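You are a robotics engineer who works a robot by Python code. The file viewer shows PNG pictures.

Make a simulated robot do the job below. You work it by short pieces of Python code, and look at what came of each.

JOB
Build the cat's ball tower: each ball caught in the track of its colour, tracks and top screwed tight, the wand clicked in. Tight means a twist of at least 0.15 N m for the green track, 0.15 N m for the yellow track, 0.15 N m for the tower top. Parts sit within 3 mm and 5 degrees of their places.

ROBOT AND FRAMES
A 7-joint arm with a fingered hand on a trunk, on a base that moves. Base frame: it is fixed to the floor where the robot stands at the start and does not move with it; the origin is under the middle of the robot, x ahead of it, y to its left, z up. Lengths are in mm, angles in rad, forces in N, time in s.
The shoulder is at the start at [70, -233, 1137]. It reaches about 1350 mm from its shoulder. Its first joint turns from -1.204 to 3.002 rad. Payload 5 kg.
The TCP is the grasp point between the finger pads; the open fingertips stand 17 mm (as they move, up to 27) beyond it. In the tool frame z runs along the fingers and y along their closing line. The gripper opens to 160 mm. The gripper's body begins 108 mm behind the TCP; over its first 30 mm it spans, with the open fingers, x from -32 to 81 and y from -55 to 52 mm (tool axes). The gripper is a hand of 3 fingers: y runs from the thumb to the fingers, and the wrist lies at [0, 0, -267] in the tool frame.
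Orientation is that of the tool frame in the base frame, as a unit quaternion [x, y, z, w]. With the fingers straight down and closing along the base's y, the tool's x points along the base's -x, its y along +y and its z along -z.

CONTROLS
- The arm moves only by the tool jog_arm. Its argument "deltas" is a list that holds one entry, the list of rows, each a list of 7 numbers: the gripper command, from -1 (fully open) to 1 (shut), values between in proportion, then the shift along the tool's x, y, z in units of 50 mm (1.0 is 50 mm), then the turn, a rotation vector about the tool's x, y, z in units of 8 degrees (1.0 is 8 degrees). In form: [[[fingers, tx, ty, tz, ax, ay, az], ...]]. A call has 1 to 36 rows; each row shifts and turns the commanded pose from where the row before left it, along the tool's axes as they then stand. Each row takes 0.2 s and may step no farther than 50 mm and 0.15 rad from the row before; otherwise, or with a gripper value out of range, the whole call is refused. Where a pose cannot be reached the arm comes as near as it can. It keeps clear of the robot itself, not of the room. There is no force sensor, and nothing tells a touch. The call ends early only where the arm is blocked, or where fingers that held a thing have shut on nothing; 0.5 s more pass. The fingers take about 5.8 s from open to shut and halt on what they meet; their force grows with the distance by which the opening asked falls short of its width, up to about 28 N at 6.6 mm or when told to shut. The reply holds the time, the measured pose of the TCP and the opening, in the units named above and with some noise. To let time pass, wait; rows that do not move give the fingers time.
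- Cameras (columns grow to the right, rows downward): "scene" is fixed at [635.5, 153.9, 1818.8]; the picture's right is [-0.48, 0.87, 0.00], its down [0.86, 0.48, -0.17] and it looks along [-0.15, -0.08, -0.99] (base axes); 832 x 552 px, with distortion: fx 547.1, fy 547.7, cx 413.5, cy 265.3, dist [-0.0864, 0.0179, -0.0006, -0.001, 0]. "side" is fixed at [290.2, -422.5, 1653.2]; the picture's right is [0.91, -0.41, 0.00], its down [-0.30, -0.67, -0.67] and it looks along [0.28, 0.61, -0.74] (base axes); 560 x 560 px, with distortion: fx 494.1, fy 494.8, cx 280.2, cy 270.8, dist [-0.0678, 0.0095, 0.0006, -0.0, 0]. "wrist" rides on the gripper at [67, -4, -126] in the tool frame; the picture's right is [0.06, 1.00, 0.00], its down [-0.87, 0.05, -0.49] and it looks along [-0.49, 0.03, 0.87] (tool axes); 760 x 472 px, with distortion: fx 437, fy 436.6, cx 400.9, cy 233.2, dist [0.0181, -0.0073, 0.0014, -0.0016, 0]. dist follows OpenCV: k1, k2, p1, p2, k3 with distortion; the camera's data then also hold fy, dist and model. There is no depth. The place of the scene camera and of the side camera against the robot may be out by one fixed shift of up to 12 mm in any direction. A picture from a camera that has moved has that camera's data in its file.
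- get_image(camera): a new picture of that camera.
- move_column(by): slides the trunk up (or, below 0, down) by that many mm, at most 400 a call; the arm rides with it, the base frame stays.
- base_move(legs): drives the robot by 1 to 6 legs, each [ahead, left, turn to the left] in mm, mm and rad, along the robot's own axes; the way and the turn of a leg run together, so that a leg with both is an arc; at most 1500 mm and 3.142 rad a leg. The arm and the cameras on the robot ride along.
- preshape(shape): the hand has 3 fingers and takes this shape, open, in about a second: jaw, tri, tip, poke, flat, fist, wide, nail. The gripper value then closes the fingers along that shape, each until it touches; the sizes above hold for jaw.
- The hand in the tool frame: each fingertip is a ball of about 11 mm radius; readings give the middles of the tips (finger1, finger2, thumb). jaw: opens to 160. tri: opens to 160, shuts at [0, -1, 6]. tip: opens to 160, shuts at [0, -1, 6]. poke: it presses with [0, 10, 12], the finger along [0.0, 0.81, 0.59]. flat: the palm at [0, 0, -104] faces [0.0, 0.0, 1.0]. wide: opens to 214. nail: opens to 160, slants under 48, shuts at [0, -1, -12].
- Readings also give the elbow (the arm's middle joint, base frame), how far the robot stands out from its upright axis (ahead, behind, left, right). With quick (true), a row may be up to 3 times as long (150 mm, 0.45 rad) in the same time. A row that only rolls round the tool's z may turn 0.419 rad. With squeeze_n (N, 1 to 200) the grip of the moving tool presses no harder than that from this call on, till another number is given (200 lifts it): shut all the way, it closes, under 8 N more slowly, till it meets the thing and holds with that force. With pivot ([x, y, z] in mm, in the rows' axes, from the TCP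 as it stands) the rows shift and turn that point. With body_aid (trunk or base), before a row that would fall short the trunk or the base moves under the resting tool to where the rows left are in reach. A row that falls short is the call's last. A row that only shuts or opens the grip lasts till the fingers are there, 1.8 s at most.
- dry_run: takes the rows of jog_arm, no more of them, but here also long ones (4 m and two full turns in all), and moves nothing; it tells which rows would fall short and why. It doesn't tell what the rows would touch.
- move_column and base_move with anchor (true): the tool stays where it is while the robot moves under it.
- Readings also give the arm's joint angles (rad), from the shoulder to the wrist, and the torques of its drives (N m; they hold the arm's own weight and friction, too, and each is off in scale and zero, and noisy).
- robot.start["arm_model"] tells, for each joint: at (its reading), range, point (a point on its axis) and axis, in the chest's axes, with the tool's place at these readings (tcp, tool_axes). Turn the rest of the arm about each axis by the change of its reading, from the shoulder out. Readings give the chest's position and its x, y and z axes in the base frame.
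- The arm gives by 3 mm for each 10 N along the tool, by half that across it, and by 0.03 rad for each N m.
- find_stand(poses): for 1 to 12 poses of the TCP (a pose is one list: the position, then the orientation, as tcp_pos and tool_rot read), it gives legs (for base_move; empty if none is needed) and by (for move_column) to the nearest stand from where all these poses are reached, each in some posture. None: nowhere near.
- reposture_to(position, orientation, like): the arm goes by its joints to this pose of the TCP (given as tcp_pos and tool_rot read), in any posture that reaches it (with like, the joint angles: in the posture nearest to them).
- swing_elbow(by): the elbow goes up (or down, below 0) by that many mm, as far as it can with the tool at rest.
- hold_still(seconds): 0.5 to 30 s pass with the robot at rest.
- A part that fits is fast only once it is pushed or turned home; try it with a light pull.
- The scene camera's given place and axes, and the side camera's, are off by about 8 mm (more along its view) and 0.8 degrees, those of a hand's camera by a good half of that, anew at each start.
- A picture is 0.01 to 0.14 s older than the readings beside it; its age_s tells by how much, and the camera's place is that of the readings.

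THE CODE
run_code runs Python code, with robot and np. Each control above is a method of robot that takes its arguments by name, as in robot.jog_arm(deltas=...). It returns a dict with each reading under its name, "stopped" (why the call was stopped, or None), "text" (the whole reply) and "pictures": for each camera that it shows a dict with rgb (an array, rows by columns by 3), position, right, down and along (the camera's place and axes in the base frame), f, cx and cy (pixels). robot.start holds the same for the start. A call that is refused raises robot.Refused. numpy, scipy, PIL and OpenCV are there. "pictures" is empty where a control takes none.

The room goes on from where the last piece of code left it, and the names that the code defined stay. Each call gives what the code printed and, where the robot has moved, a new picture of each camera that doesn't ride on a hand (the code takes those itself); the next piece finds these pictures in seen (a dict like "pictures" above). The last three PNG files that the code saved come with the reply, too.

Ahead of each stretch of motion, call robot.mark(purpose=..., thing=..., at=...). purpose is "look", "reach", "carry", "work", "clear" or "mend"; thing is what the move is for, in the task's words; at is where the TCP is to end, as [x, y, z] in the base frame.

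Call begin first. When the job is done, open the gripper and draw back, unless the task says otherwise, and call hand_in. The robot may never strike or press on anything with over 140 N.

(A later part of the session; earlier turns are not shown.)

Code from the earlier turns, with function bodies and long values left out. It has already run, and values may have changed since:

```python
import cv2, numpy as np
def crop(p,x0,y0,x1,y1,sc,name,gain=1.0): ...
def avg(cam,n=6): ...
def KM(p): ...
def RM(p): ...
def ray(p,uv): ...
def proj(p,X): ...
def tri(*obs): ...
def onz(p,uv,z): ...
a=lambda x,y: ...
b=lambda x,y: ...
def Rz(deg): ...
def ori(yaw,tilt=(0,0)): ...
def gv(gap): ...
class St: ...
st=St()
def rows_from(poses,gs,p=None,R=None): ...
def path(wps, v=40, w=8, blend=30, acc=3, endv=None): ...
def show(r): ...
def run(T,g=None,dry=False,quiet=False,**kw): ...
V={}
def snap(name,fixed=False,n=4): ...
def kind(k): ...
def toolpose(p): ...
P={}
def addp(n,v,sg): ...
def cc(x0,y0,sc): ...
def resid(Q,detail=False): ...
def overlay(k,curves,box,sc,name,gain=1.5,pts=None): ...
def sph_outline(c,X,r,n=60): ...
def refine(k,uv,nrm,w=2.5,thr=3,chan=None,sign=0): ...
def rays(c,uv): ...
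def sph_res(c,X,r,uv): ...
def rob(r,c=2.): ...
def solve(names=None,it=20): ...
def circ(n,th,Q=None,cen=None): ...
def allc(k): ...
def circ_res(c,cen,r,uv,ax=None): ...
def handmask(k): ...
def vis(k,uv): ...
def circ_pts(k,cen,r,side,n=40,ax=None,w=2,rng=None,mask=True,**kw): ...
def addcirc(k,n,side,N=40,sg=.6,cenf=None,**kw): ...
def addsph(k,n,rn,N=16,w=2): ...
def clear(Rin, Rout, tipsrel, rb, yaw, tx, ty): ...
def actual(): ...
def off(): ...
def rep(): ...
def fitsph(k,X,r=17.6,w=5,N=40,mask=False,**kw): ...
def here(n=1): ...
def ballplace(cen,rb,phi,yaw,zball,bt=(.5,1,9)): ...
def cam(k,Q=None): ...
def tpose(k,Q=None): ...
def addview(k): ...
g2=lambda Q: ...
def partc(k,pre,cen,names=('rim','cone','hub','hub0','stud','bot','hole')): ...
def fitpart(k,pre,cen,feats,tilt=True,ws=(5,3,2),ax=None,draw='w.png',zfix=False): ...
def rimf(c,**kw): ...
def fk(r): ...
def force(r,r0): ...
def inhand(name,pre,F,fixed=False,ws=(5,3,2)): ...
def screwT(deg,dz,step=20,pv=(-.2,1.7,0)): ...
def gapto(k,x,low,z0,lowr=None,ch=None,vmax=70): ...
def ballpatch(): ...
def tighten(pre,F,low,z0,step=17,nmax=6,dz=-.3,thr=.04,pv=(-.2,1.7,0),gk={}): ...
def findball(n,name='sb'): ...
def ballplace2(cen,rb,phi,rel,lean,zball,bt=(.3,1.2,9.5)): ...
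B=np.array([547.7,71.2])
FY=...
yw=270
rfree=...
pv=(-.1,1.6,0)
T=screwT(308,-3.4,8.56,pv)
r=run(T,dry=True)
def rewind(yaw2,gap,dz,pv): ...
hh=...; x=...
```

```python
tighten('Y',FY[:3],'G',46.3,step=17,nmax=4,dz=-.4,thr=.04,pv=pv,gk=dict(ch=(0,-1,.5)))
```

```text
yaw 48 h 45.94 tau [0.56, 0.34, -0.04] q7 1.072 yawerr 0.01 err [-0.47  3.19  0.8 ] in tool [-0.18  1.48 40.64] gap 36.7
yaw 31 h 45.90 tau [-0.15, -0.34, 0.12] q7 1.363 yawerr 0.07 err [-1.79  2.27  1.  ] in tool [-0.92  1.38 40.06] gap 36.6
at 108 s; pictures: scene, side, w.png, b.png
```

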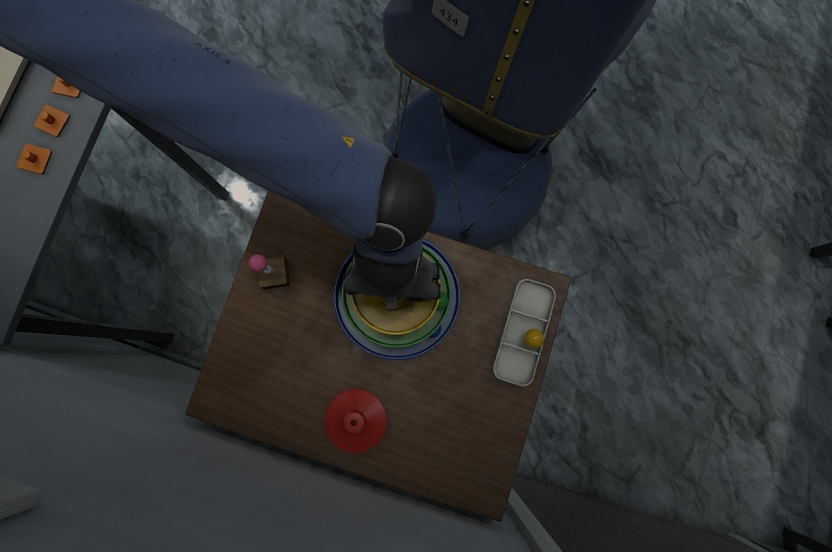

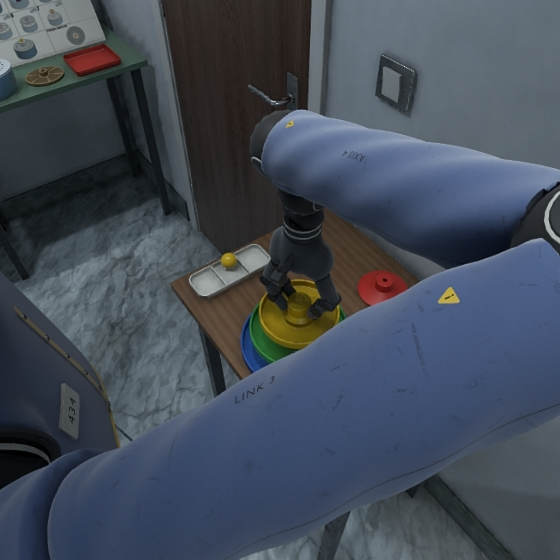

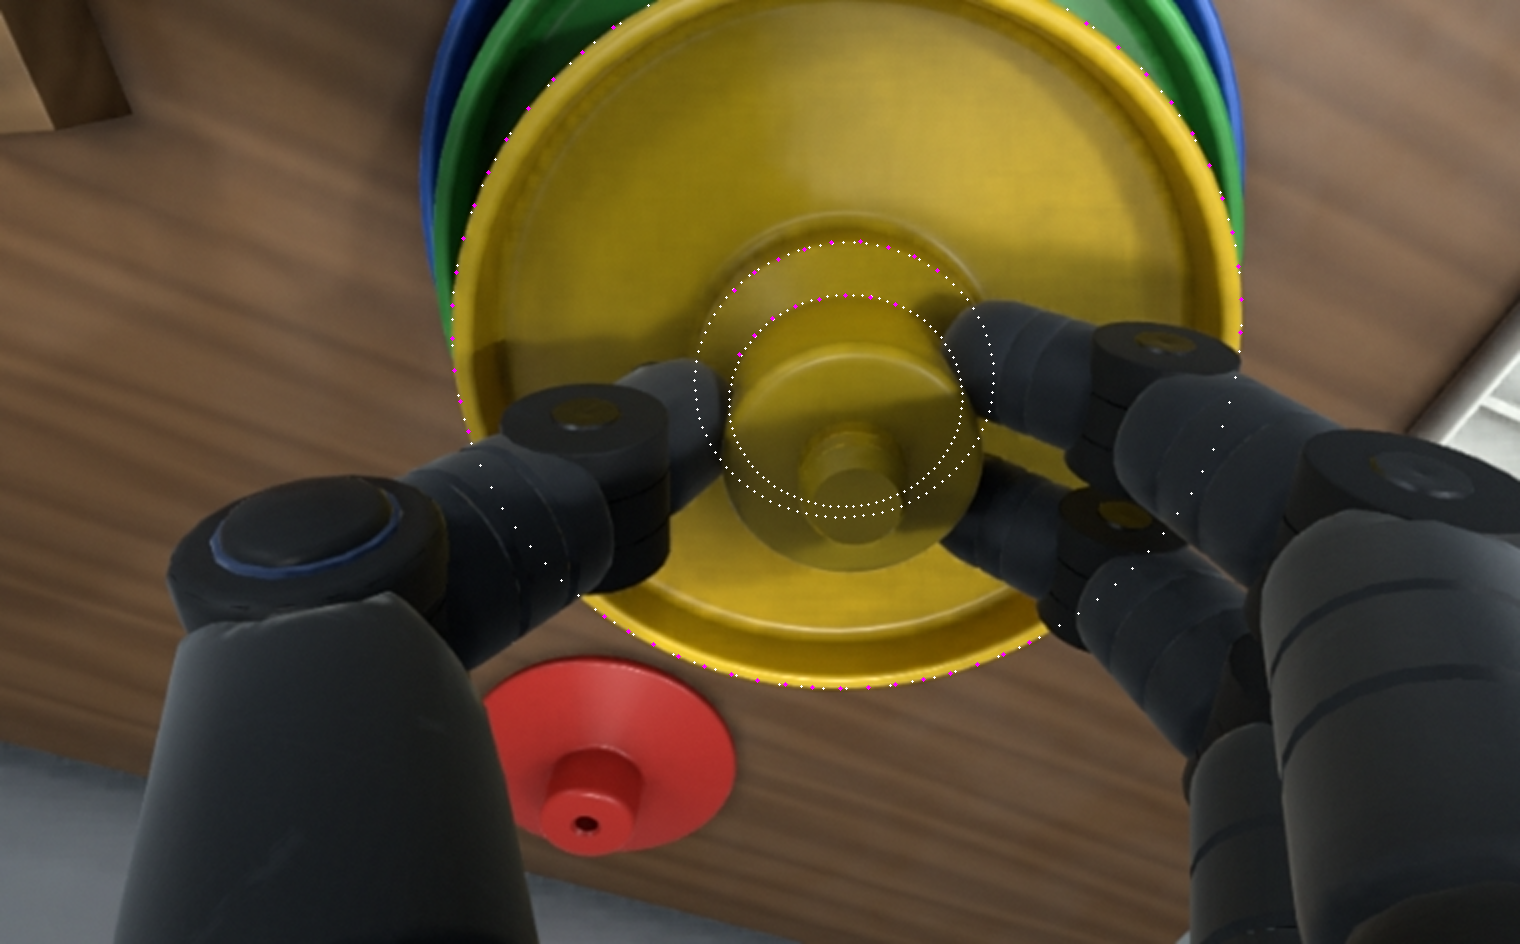

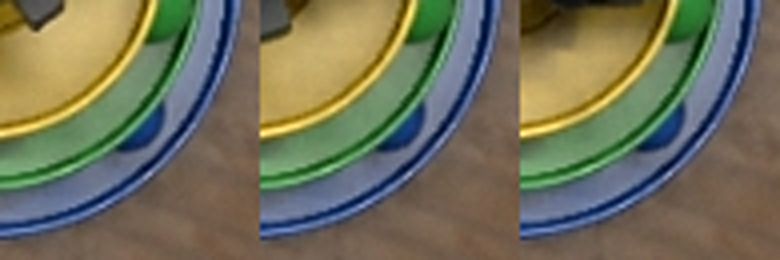

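```python
tighten('Y',FY[:3],'G',46.,step=7,nmax=1,dz=-.1,pv=pv,gk=dict(ch=(0,-1,.5)))
P['yball'][:]=onz(cam('S0'),(534,339),822.2); Xy=findball('yball')
crop(V['sb_scene'],480,270,570,392,10,'a.png',1.8)
```

```text
yaw 24 h 45.65 tau [0.13, -1.13, 0.08] q7 1.478 yawerr 0.24 err [-1.61  2.55  0.2 ] in tool [-1.43  1.34 39.48] gap 36.7
yball [494.77 325.53 822.2 ] 21 0.7560657838784555
at 108 s; pictures: scene, side, w.png, b.png, a.png
```

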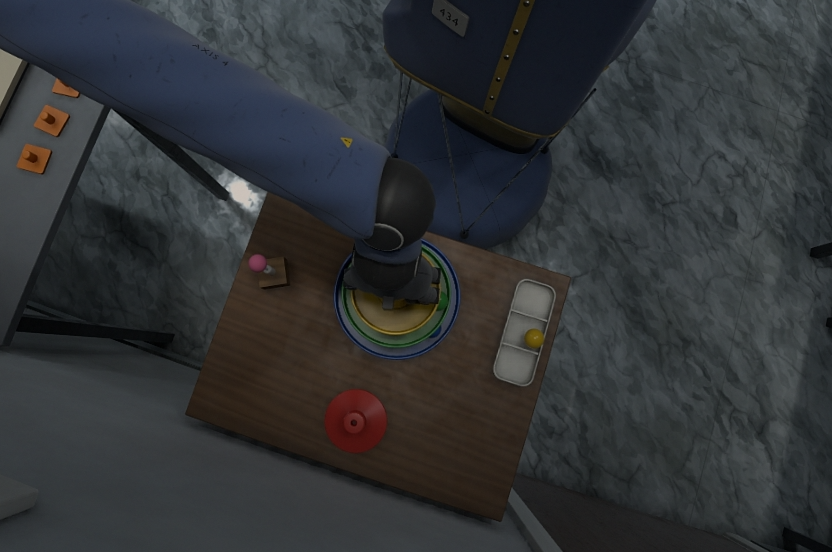

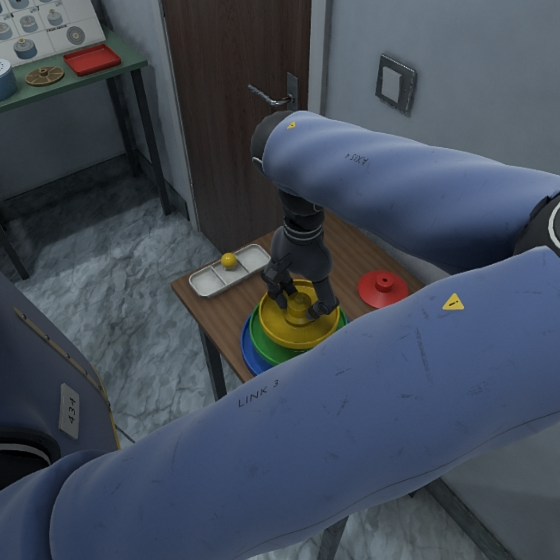

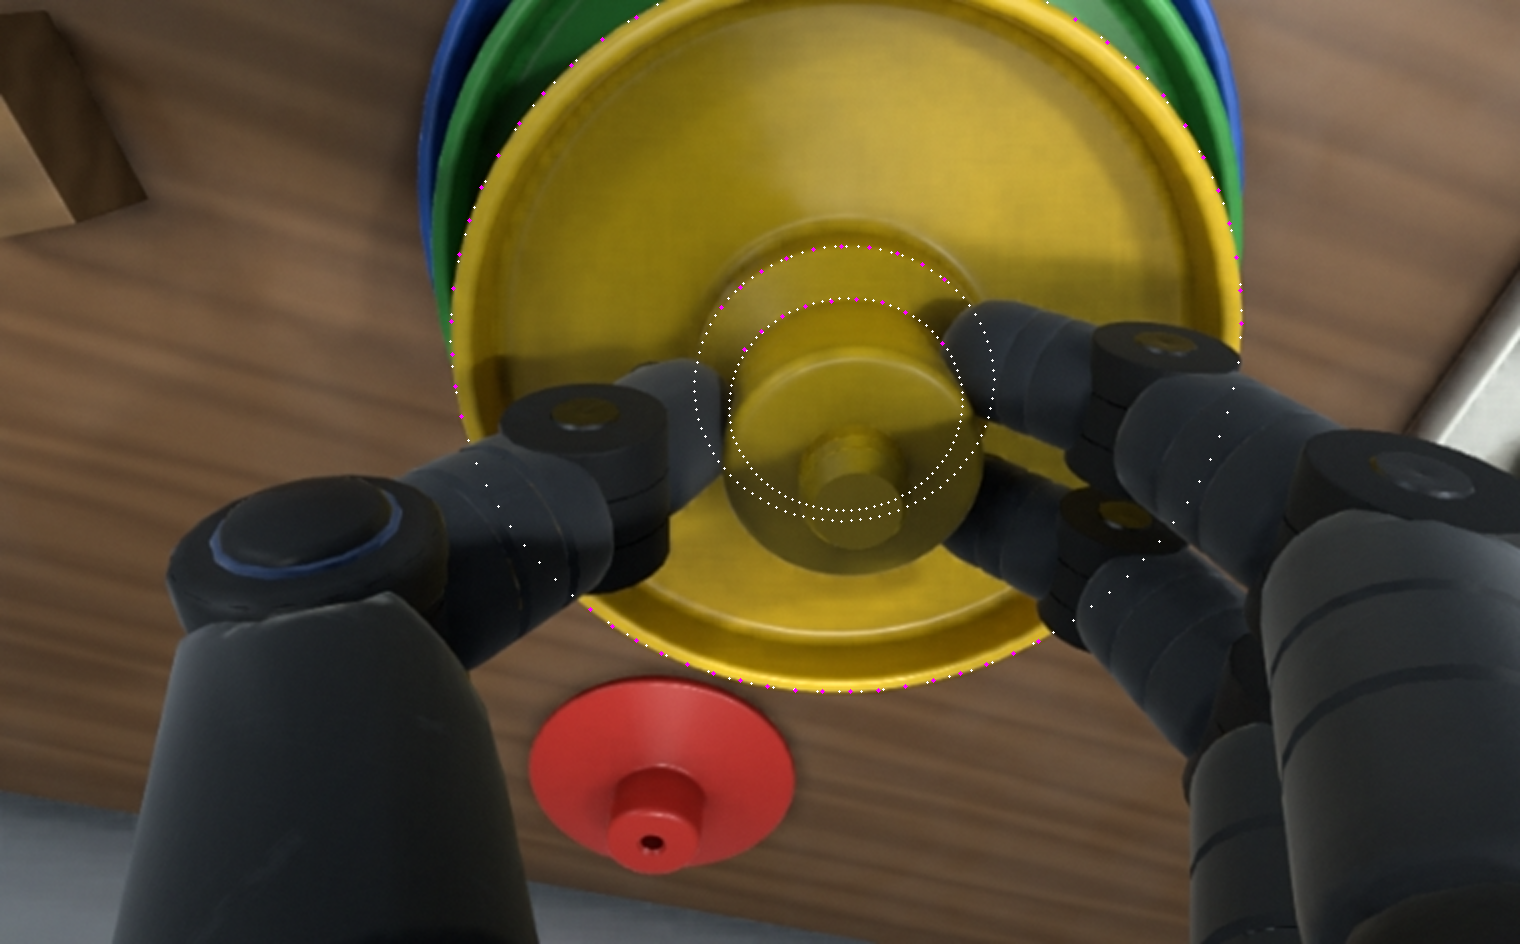

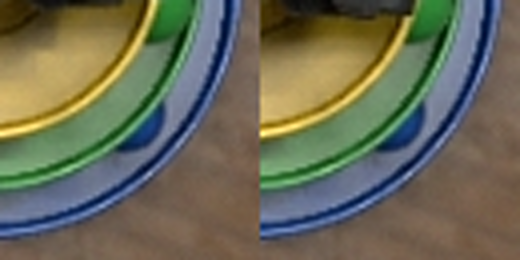

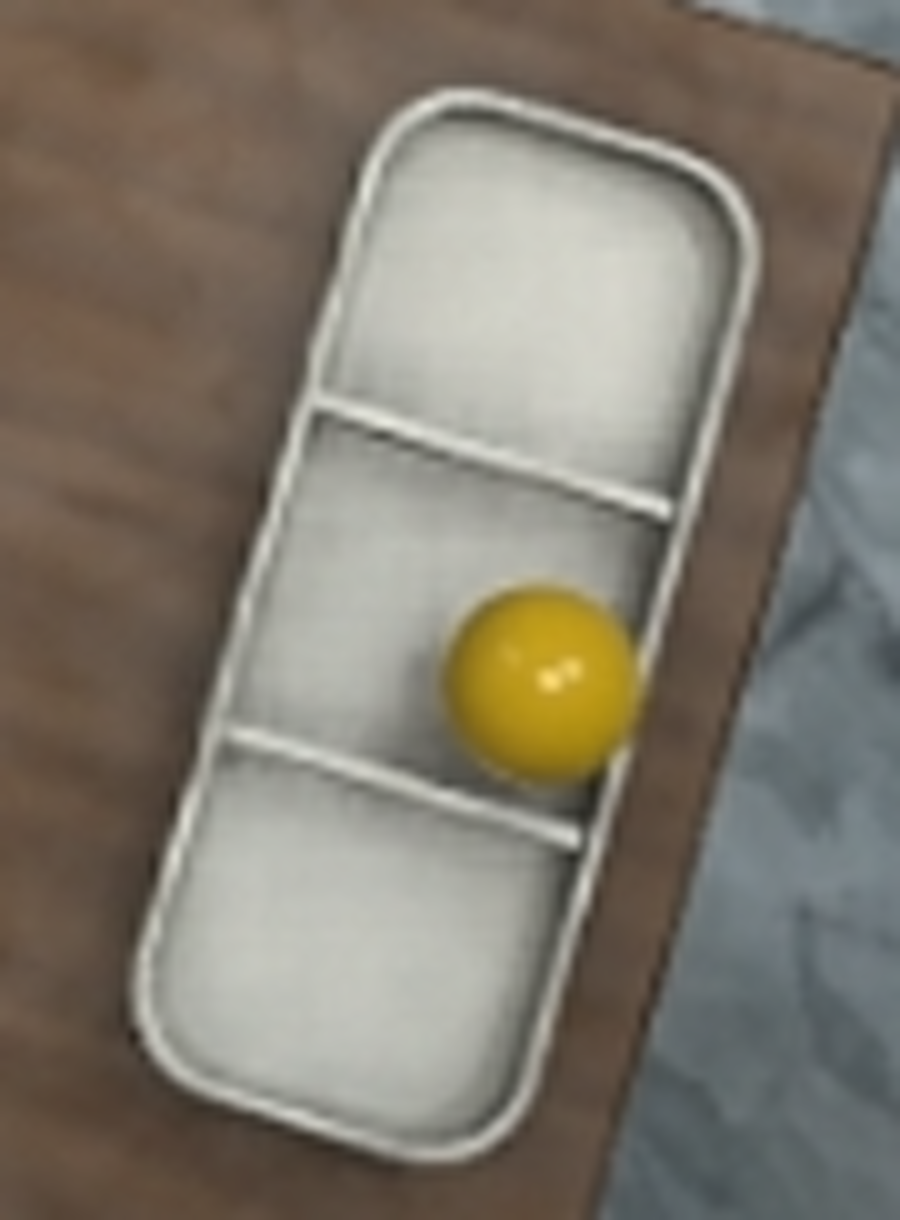

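```python
r=run(np.r_[here(),screwT(8.5,-.3,8.5,pv)],g=1,squeeze_n=21)
x,hh=inhand('w28','Y',FY[:3]); gapto('w28',x,'G',46,ch=(0,-1,.5)); crop(ballpatch(),0,0,65,65,4,'b.png',2)
```

```text
t 109.2 pos [546.4, 68.3, 929.0] err [-2.28  1.72 -0.6 ] roterr [-0.11 -0.02  0.6 ] yaw 15.5 gap 36.0 stop None
   q [2.152, 0.253, -1.854, 2.154, -1.154, 0.394, 1.625] tau [45.96, 4.02, 10.78, -13.34, -0.6, -2.09, 0.21]
   tips [[15.2, 25.2, 4.7], [-15.9, 27.5, 5.7], [0.4, -28.7, 3.7]] elbow [537.2, -337.1, 1431.8] chest [3.9, -3.0, 1136.1]
w28 Y bottom [547.76  70.78 890.5 ] tilt deg [-0.25 -0.  ] in tool [-2.3   1.42 39.24] n [43, 10, 8] rms 0.40
w28 height over G 45.87 lateral -0.19 39 7
at 109 s; pictures: scene, side, w.png, b.png
```

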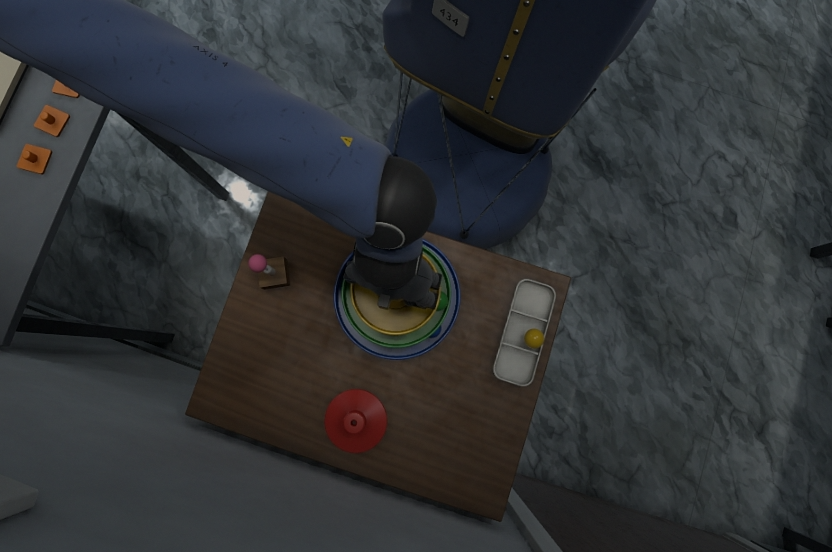

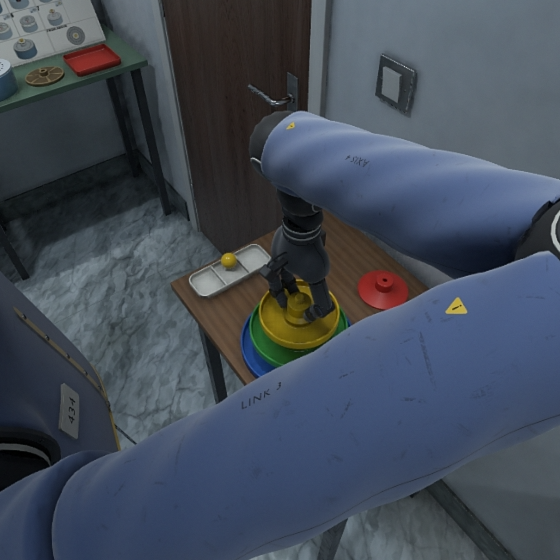

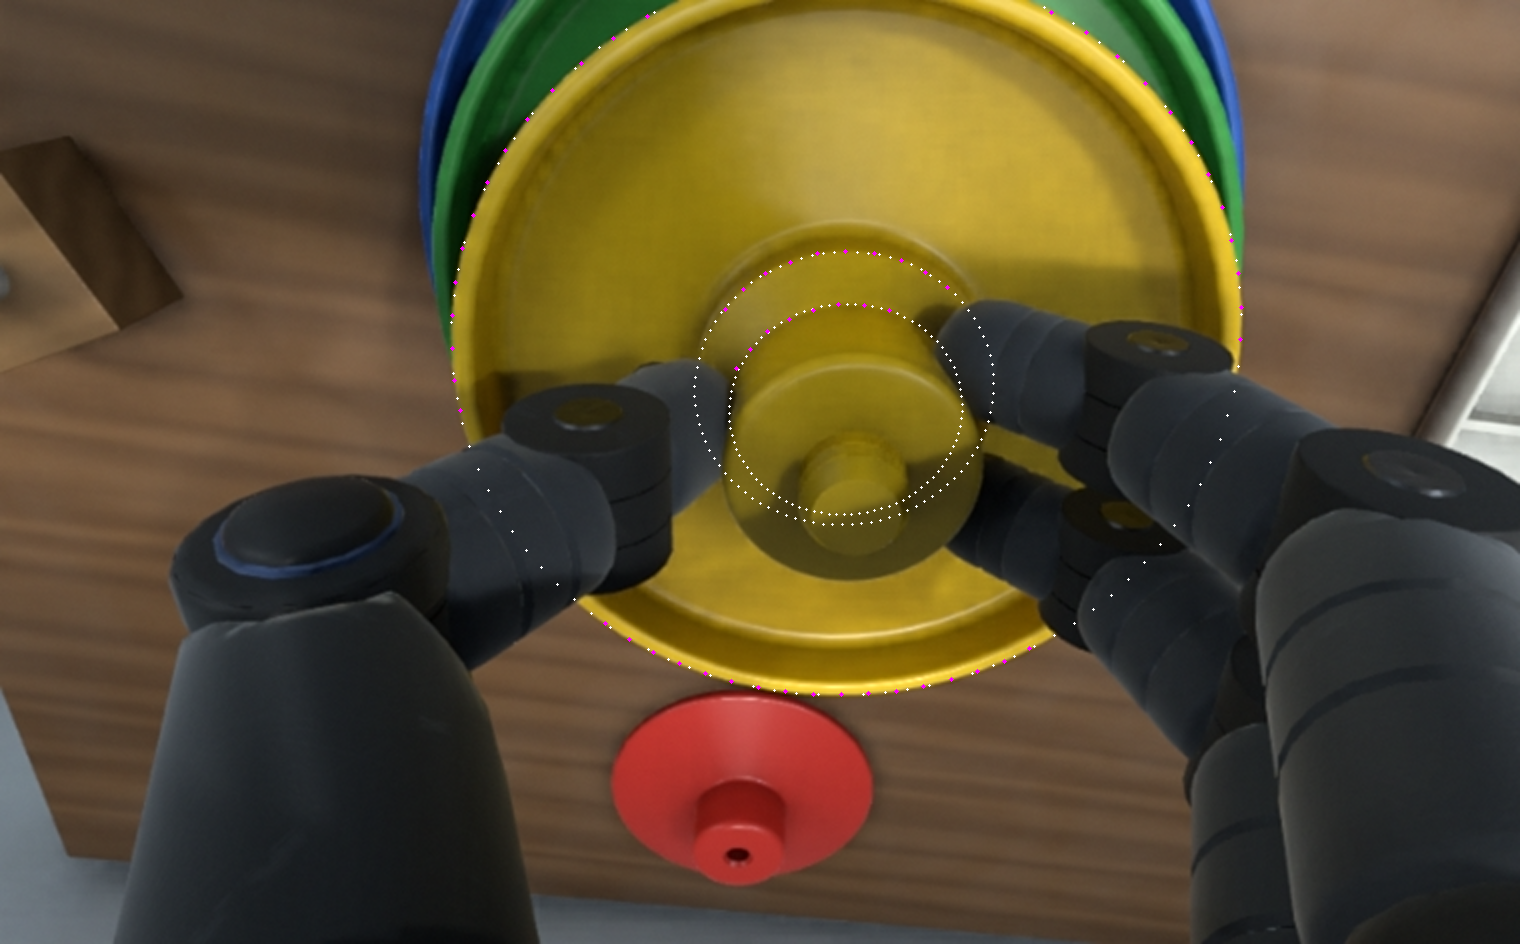

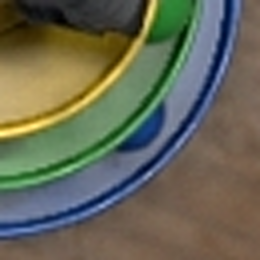

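```python
robot.mark(purpose='clear',thing='yellow track',at=[548.,71.,990.])
run(here(),g=gv(57))
tg=Xy+ori(12).apply([0,-1.5,0]); tg[2]=832.5; o=np.array([.5,3.,-1.8])
robot.mark(purpose='reach',thing='yellow ball',at=list(map(float,tg)))
T=path([np.r_[st.p[:2],994,st.yaw],np.r_[(tg-o)[:2],950,12],np.r_[(tg-o)[:2],875,12]],v=32,blend=22,acc=2); print(T[:7])
run(T,g=[gv(57)]*4+[gv(42)]*(len(T)-4)); rep()
snap('w29'); addview('w29'); X=fitsph('w29',Xy)
```

```text
t 110.4 pos [548.4, 69.1, 929.5] err [-0.28  2.52 -0.1 ] roterr [-0.08 -0.24 -0.1 ] yaw 15.5 gap 58.4 stop None
   q [2.15, 0.251, -1.854, 2.154, -1.155, 0.391, 1.635] tau [46.9, 3.07, 11.84, -9.82, -0.25, -0.19, -0.13]
   tips [[14.7, 39.8, 6.3], [-15.0, 37.7, 5.2], [-0.4, -41.7, 3.8]] elbow [537.2, -337.1, 1431.8] chest [4.5, -2.5, 1136.1]
[[548.68  66.58 939.51  15.5    0.     0.  ]
 [548.68  66.58 959.33  15.5    0.     0.  ]
 [547.55  71.92 987.61  15.43   0.     0.  ]
 [541.55 100.11 988.2   15.04   0.     0.  ]
 [535.46 128.78 983.24  14.64   0.     0.  ]
 [529.36 157.46 978.29  14.25   0.     0.  ]
 [523.26 186.14 973.33  13.86   0.     0.  ]]
t 114.4 pos [495.1, 324.8, 873.6] err [ 0.52  3.74 -1.4 ] roterr [-0.32 -0.26 -0.07] yaw 12.0 gap 42.4 stop None
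   q [2.079, -0.22, -1.808, 1.824, -1.11, 0.386, 1.866] tau [44.48, 17.09, 12.65, -9.42, -0.21, -0.16, -0.12]
   tips [[15.7, 31.3, 6.1], [-14.7, 32.7, 5.5], [0.2, -32.5, 5.2]] elbow [544.3, -74.6, 1389.8] chest [4.8, 0.0, 1137.3]
actual [495.11 325.42 873.37] off [ 0.53  4.36 -1.63] roterr [-0.3  -0.23  0.11]
sphere [493.69 324.4  826.85] in tool [ 1.73 -0.42 46.51] 34 0.8187461159717502
at 114 s; pictures: scene, side, w.png
```

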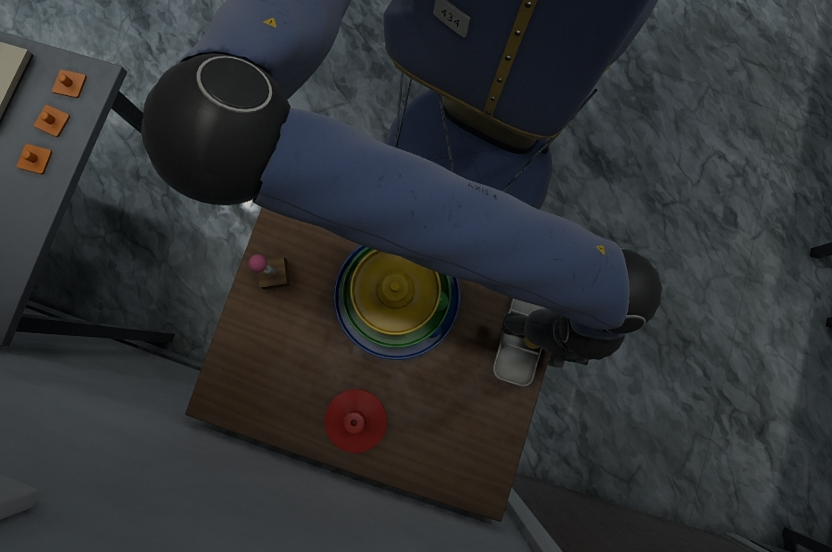

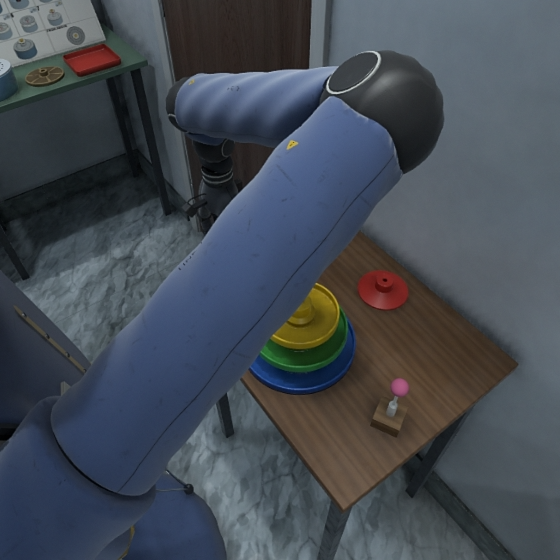

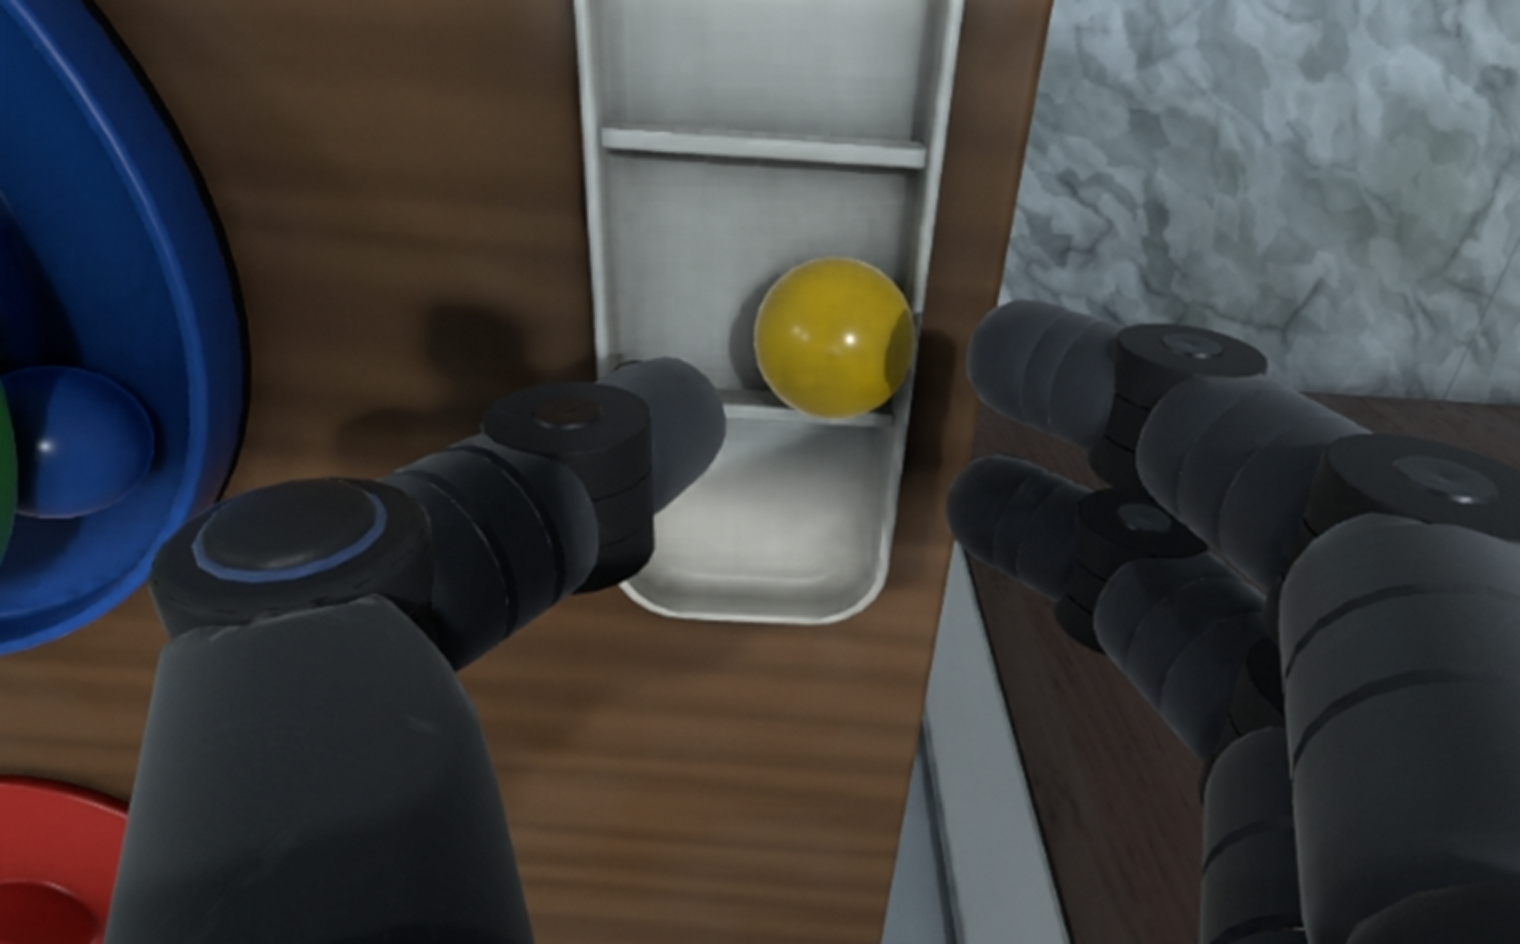

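```python
t,R=tpose('w29'); c=cam('w29'); d=X-c['position']; Xb=c['position']+d*(822.4-c['position'][2])/d[2]
dl=Xb-R@np.array([.3,1.8,10.])-t; print(Xb,dl)
run(path([np.r_[st.p+dl*[1,1,.4],12],np.r_[st.p+dl,12]],v=18,acc=2),g=gv(38)); rep()
snap('w30',n=2); addview('w30'); X=fitsph('w30',Xb); t,R=tpose('w30'); e=R.T@(X-t); print(e)
if abs(e[0])<3.5 and abs(e[1]-1.5)<3 and e[2]<12:
    run(here(),g=1,squeeze_n=10); snap('w31',n=2); fitsph('w31',Xb,chan=(-1,0,1),sign=1)
```

```text
[495.31 325.   822.4 ] [  0.84  -1.76 -41.07]
t 115.9 pos [495.2, 322.8, 832.8] err [-0.22  3.5  -1.13] roterr [-0.32 -0.26 -0.07] yaw 12.0 gap 36.9 stop None
   q [2.03, -0.236, -1.852, 1.826, -1.087, 0.33, 1.869] tau [44.24, 15.01, 12.59, -8.26, -0.34, -0.28, -0.09]
   tips [[15.2, 29.1, 7.1], [-15.6, 29.3, 6.9], [0.0, -30.5, 5.1]] elbow [557.5, -68.3, 1369.8] chest [4.5, 0.4, 1137.4]
actual [496.65 323.64 832.55] off [ 1.24  4.34 -1.37] roterr [-0.26 -0.21  0.14]
sphere [493.68 323.99 825.97] in tool [2.85 1.   6.57] 39 0.4619655598321643
[2.05 1.26 6.69]
t 117.0 pos [495.4, 322.4, 833.0] err [-0.02  3.1  -0.93] roterr [-0.2  -0.25 -0.07] yaw 12.0 gap 26.7 stop None
   q [2.03, -0.236, -1.852, 1.826, -1.087, 0.33, 1.869] tau [45.61, 14.79, 12.9, -8.49, -0.2, -0.11, -0.18]
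   tips [[15.5, 24.0, 5.4], [-14.7, 23.4, 5.7], [0.0, -24.8, 4.9]] elbow [556.6, -68.2, 1365.8] chest [4.4, 0.3, 1137.3]
sphere [496.07 324.69 823.28] in tool [0.51 1.61 9.48] 32 0.7534486159702183
at 117 s; pictures: scene, side, w.png
```

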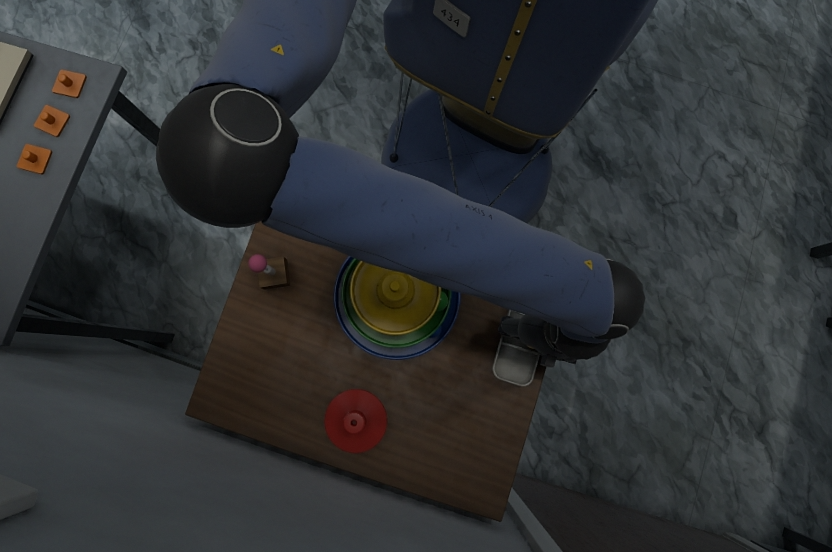

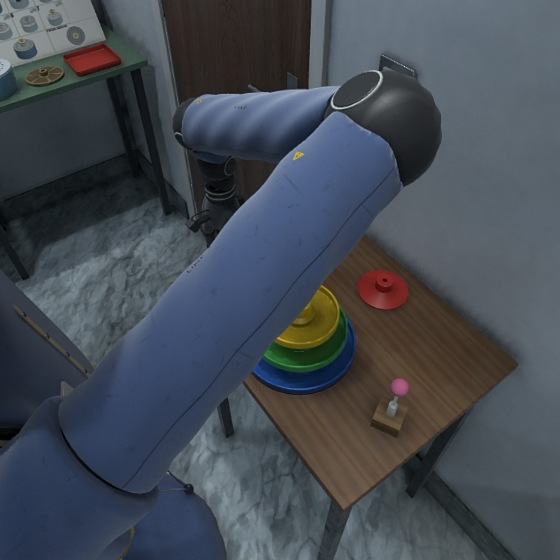

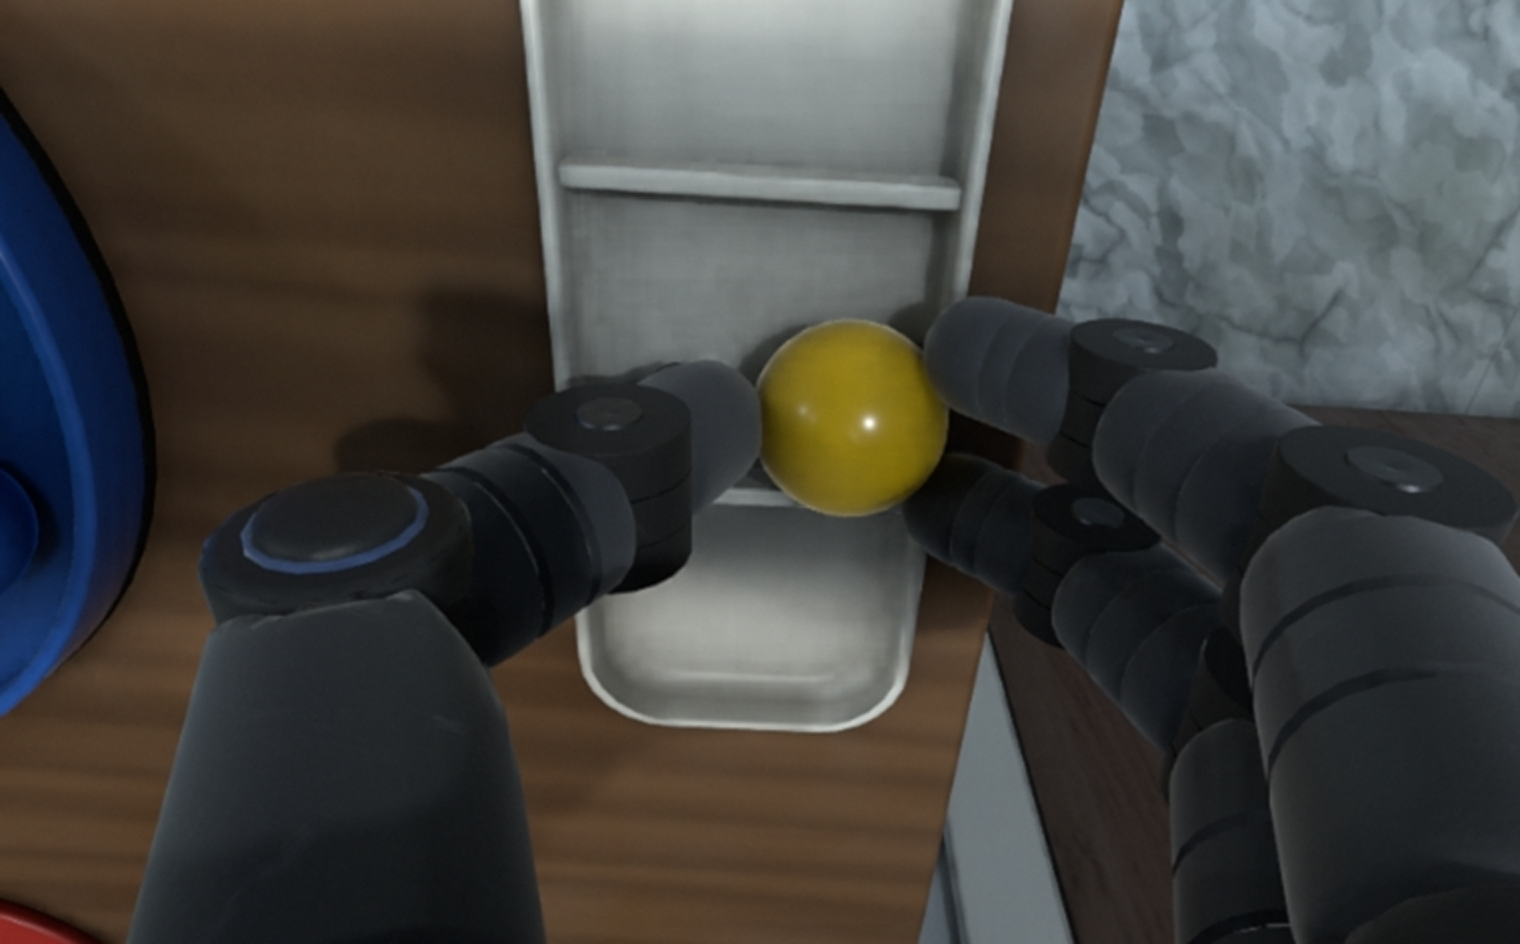

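```python
o=np.array([.3,3.3,-1.,0,0,0])
tg=ballplace2(B,50,100,-4,-15,890.8+26.3); print(tg)
T=path([np.r_[st.p[:2],900,16,0,0],np.r_[(tg-o)[:2],972,tg[3]-4,tg[4:]],tg-o],v=26,blend=25)
r=run(T,dry=True); print(np.c_[np.linalg.norm(T[:,:2]-B,axis=1),T[:,2]-28].T)
if 'every row' in r['text']:
    robot.mark(purpose='carry',thing='yellow ball',at=list(map(float,tg[:3])))
    run(T,g=1); rep(); snap('w32',n=2); addview('w32'); t,R=tpose('w32'); X=t+R@[.3,1.2,9.5]; print(X,np.linalg.norm(X[:2]-B))
    overlay('w32',partc('w32','Y',np.r_[B,890.8])+[sph_outline(cam('w32'),X,17.7)],(0,0,760,472),2,'w.png')
```

```text
[540.61 118.44 926.33  96.    14.77   2.6 ]
17 every row is in reach
fingertips at the last pose, as now bent (base frame): [[518.0, 103.0, 916.0], [515.0, 132.0, 924.0], [564.0, 122.0, 921.0]]
[[253.55 253.55 253.55 248.56 230.2  209.83 189.46 169.09 148.72 128.35 107.98  87.62  67.26  48.69  44.55  44.55  44.55]
 [812.06 824.33 842.73 866.36 880.03 887.06 894.08 901.09 908.11 915.13 922.14 929.16 936.14 934.99 917.73 905.47 899.33]]
t 120.9 pos [538.1, 116.9, 926.0] err [-2.21  1.76 -1.33] roterr [ 0.07 -0.16 -0.3 ] yaw 96.0 gap 26.3 stop None
   q [2.182, 0.312, -1.948, 2.187, -0.822, 0.328, 0.278] tau [46.39, 1.51, 12.28, -9.79, 0.51, -0.32, -0.12]
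   tips [[14.8, 23.5, 5.6], [-14.7, 23.4, 5.7], [0.0, -24.8, 4.9]] elbow [523.8, -371.9, 1436.5] chest [5.1, -2.3, 1136.4]
actual [541.04 119.31 925.97] off [ 0.73  4.18 -1.36] roterr [ 0.03 -0.15 -0.19]
[538.01 120.12 916.75] 49.87122966062512
at 121 s; pictures: scene, side, w.png
```

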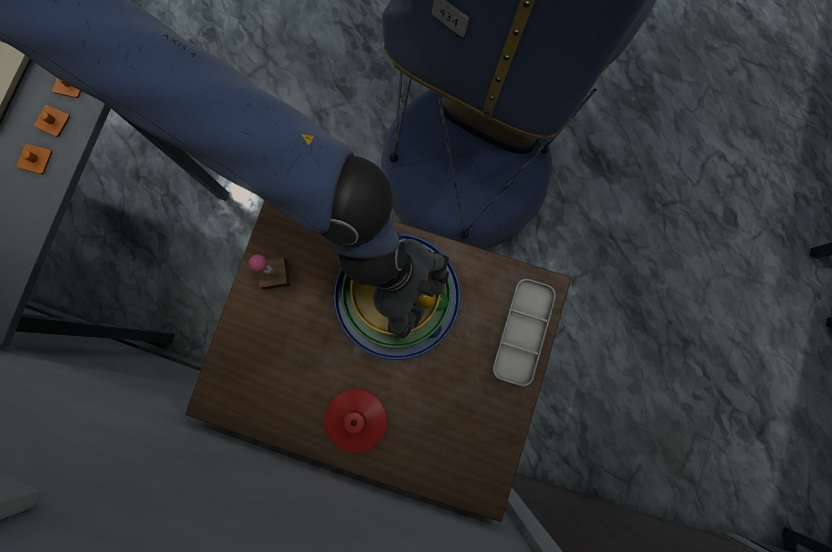

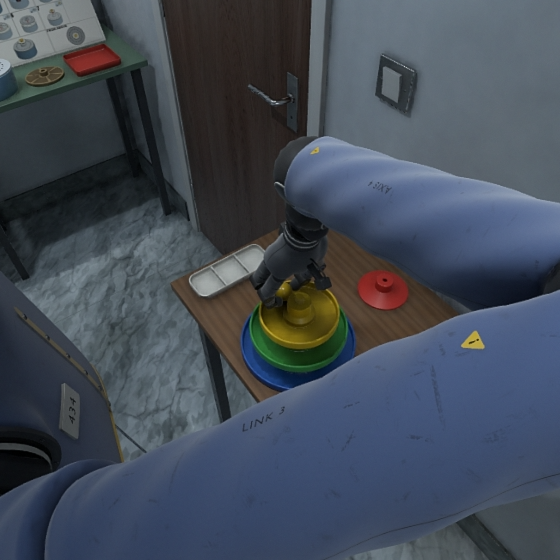

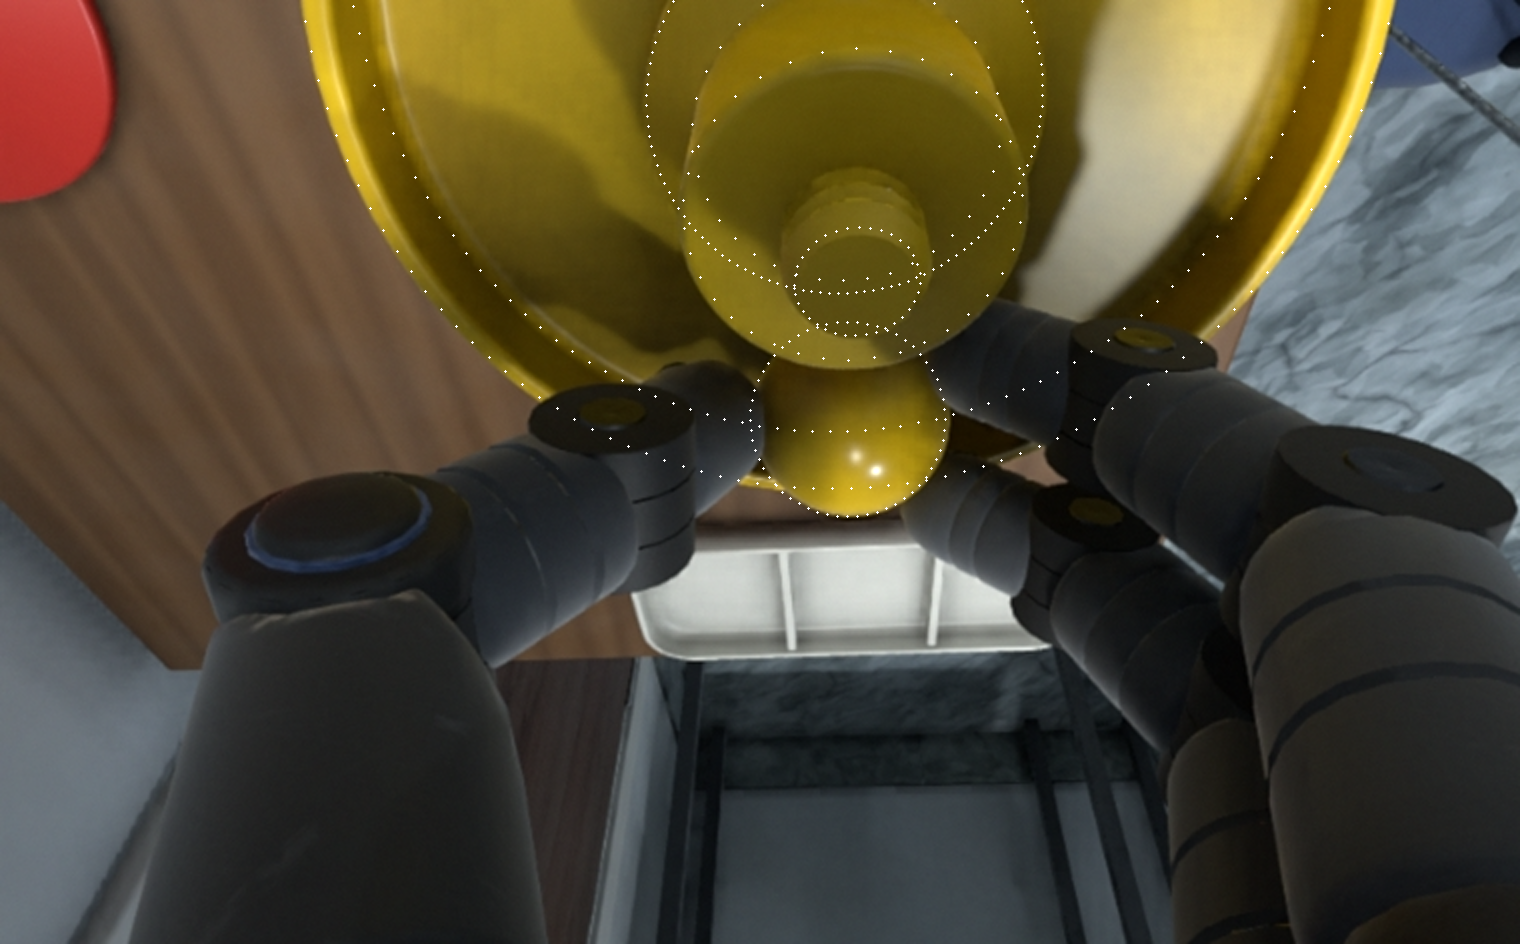

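```python
robot.mark(purpose='clear',thing='yellow ball',at=[float(st.p[0]),float(st.p[1]),985.])
run(here(),g=gv(36))
yw=236; o=np.array([.2,3.,1.2]); tg=np.r_[P['Rd'],798.6+34]-ori(yw).apply([0,1.7,0])
T=path([np.r_[st.p[:2]+[0,2],958,st.yaw,st.tilt*.7],np.r_[st.p[:2]+[18,6],990,114,0,0],np.r_[(tg-o)[:2]+[-8,0],935,yw-6,0,0],np.r_[(tg-o)[:2],880,yw,0,0]],v=28,w=8.3,blend=22,acc=2)
r=run(T,dry=True); print(np.c_[np.linalg.norm(T[:,:2]-B,axis=1),T[:,2]-20].T)
if 'every row' in r['text']:
    robot.mark(purpose='reach',thing='tower top',at=list(map(float,tg)))
    run(T,g=[gv(36)]*3+[gv(55)]*(len(T)-3)); rep(); snap('w33'); addview('w33')
    FR=[('rim','all',60,dict(chan=(-.5,1,0),sign=1,thr=2)),('hole','all',24,dict(sign=1,thr=2))]
    x=fitpart('w33','R',np.r_[P['Rd'],P['zt']],FR,tilt=False)
```

```text
t 122.4 pos [537.8, 117.1, 926.2] err [-2.51  1.96 -1.13] roterr [ 0.07 -0.16 -0.3 ] yaw 96.0 gap 35.4 stop None
   q [2.182, 0.312, -1.948, 2.187, -0.822, 0.328, 0.278] tau [45.44, 1.41, 12.03, -10.17, 0.54, -0.15, -0.13]
   tips [[14.1, 28.5, 6.4], [-14.7, 27.9, 5.7], [0.2, -29.8, 5.0]] elbow [526.3, -370.0, 1439.0] chest [5.1, -2.3, 1136.4]
21 every row is in reach
fingertips at the last pose, as now bent (base frame): [[808.0, 115.0, 872.0], [791.0, 91.0, 873.0], [752.0, 135.0, 874.0]]
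[[ 45.15  46.28  47.76  49.93  53.96  61.02  70.66  81.95  94.29 107.33 120.83 134.65 148.72 162.95 177.32 191.8  206.35 220.73 229.92 232.55 233.86]
 [916.61 934.99 952.51 962.57 965.86 963.39 959.47 955.55 951.63 947.71 943.79 939.87 935.95 932.03 928.11 924.19 920.23 911.85 887.6  869.2  860.  ]]
t 127.1 pos [776.4, 117.9, 879.2] err [-0.89  2.19 -0.8 ] roterr [ 0.16 -0.05 -0.05] yaw 236.0 gap 54.7 stop None
   q [2.227, -0.028, -2.342, 1.625, -0.75, 0.611, -2.464] tau [55.72, 11.53, 8.4, -14.47, -0.25, -0.26, -0.11]
   tips [[14.9, 37.4, 6.8], [-14.6, 37.7, 6.1], [-0.5, -40.4, 5.1]] elbow [528.7, -188.5, 1453.1] chest [6.3, -0.9, 1136.3]
actual [777.41 118.56 878.88] off [ 0.12  2.85 -1.12] roterr [ 0.04 -0.13 -0.07]
w33 R bottom [778.56 118.13 798.84] tilt deg [ 0. -0.] in tool [ 0.7   1.3  80.21] n [48, 24] rms 0.76
at 127 s; pictures: scene, side, w.png
```

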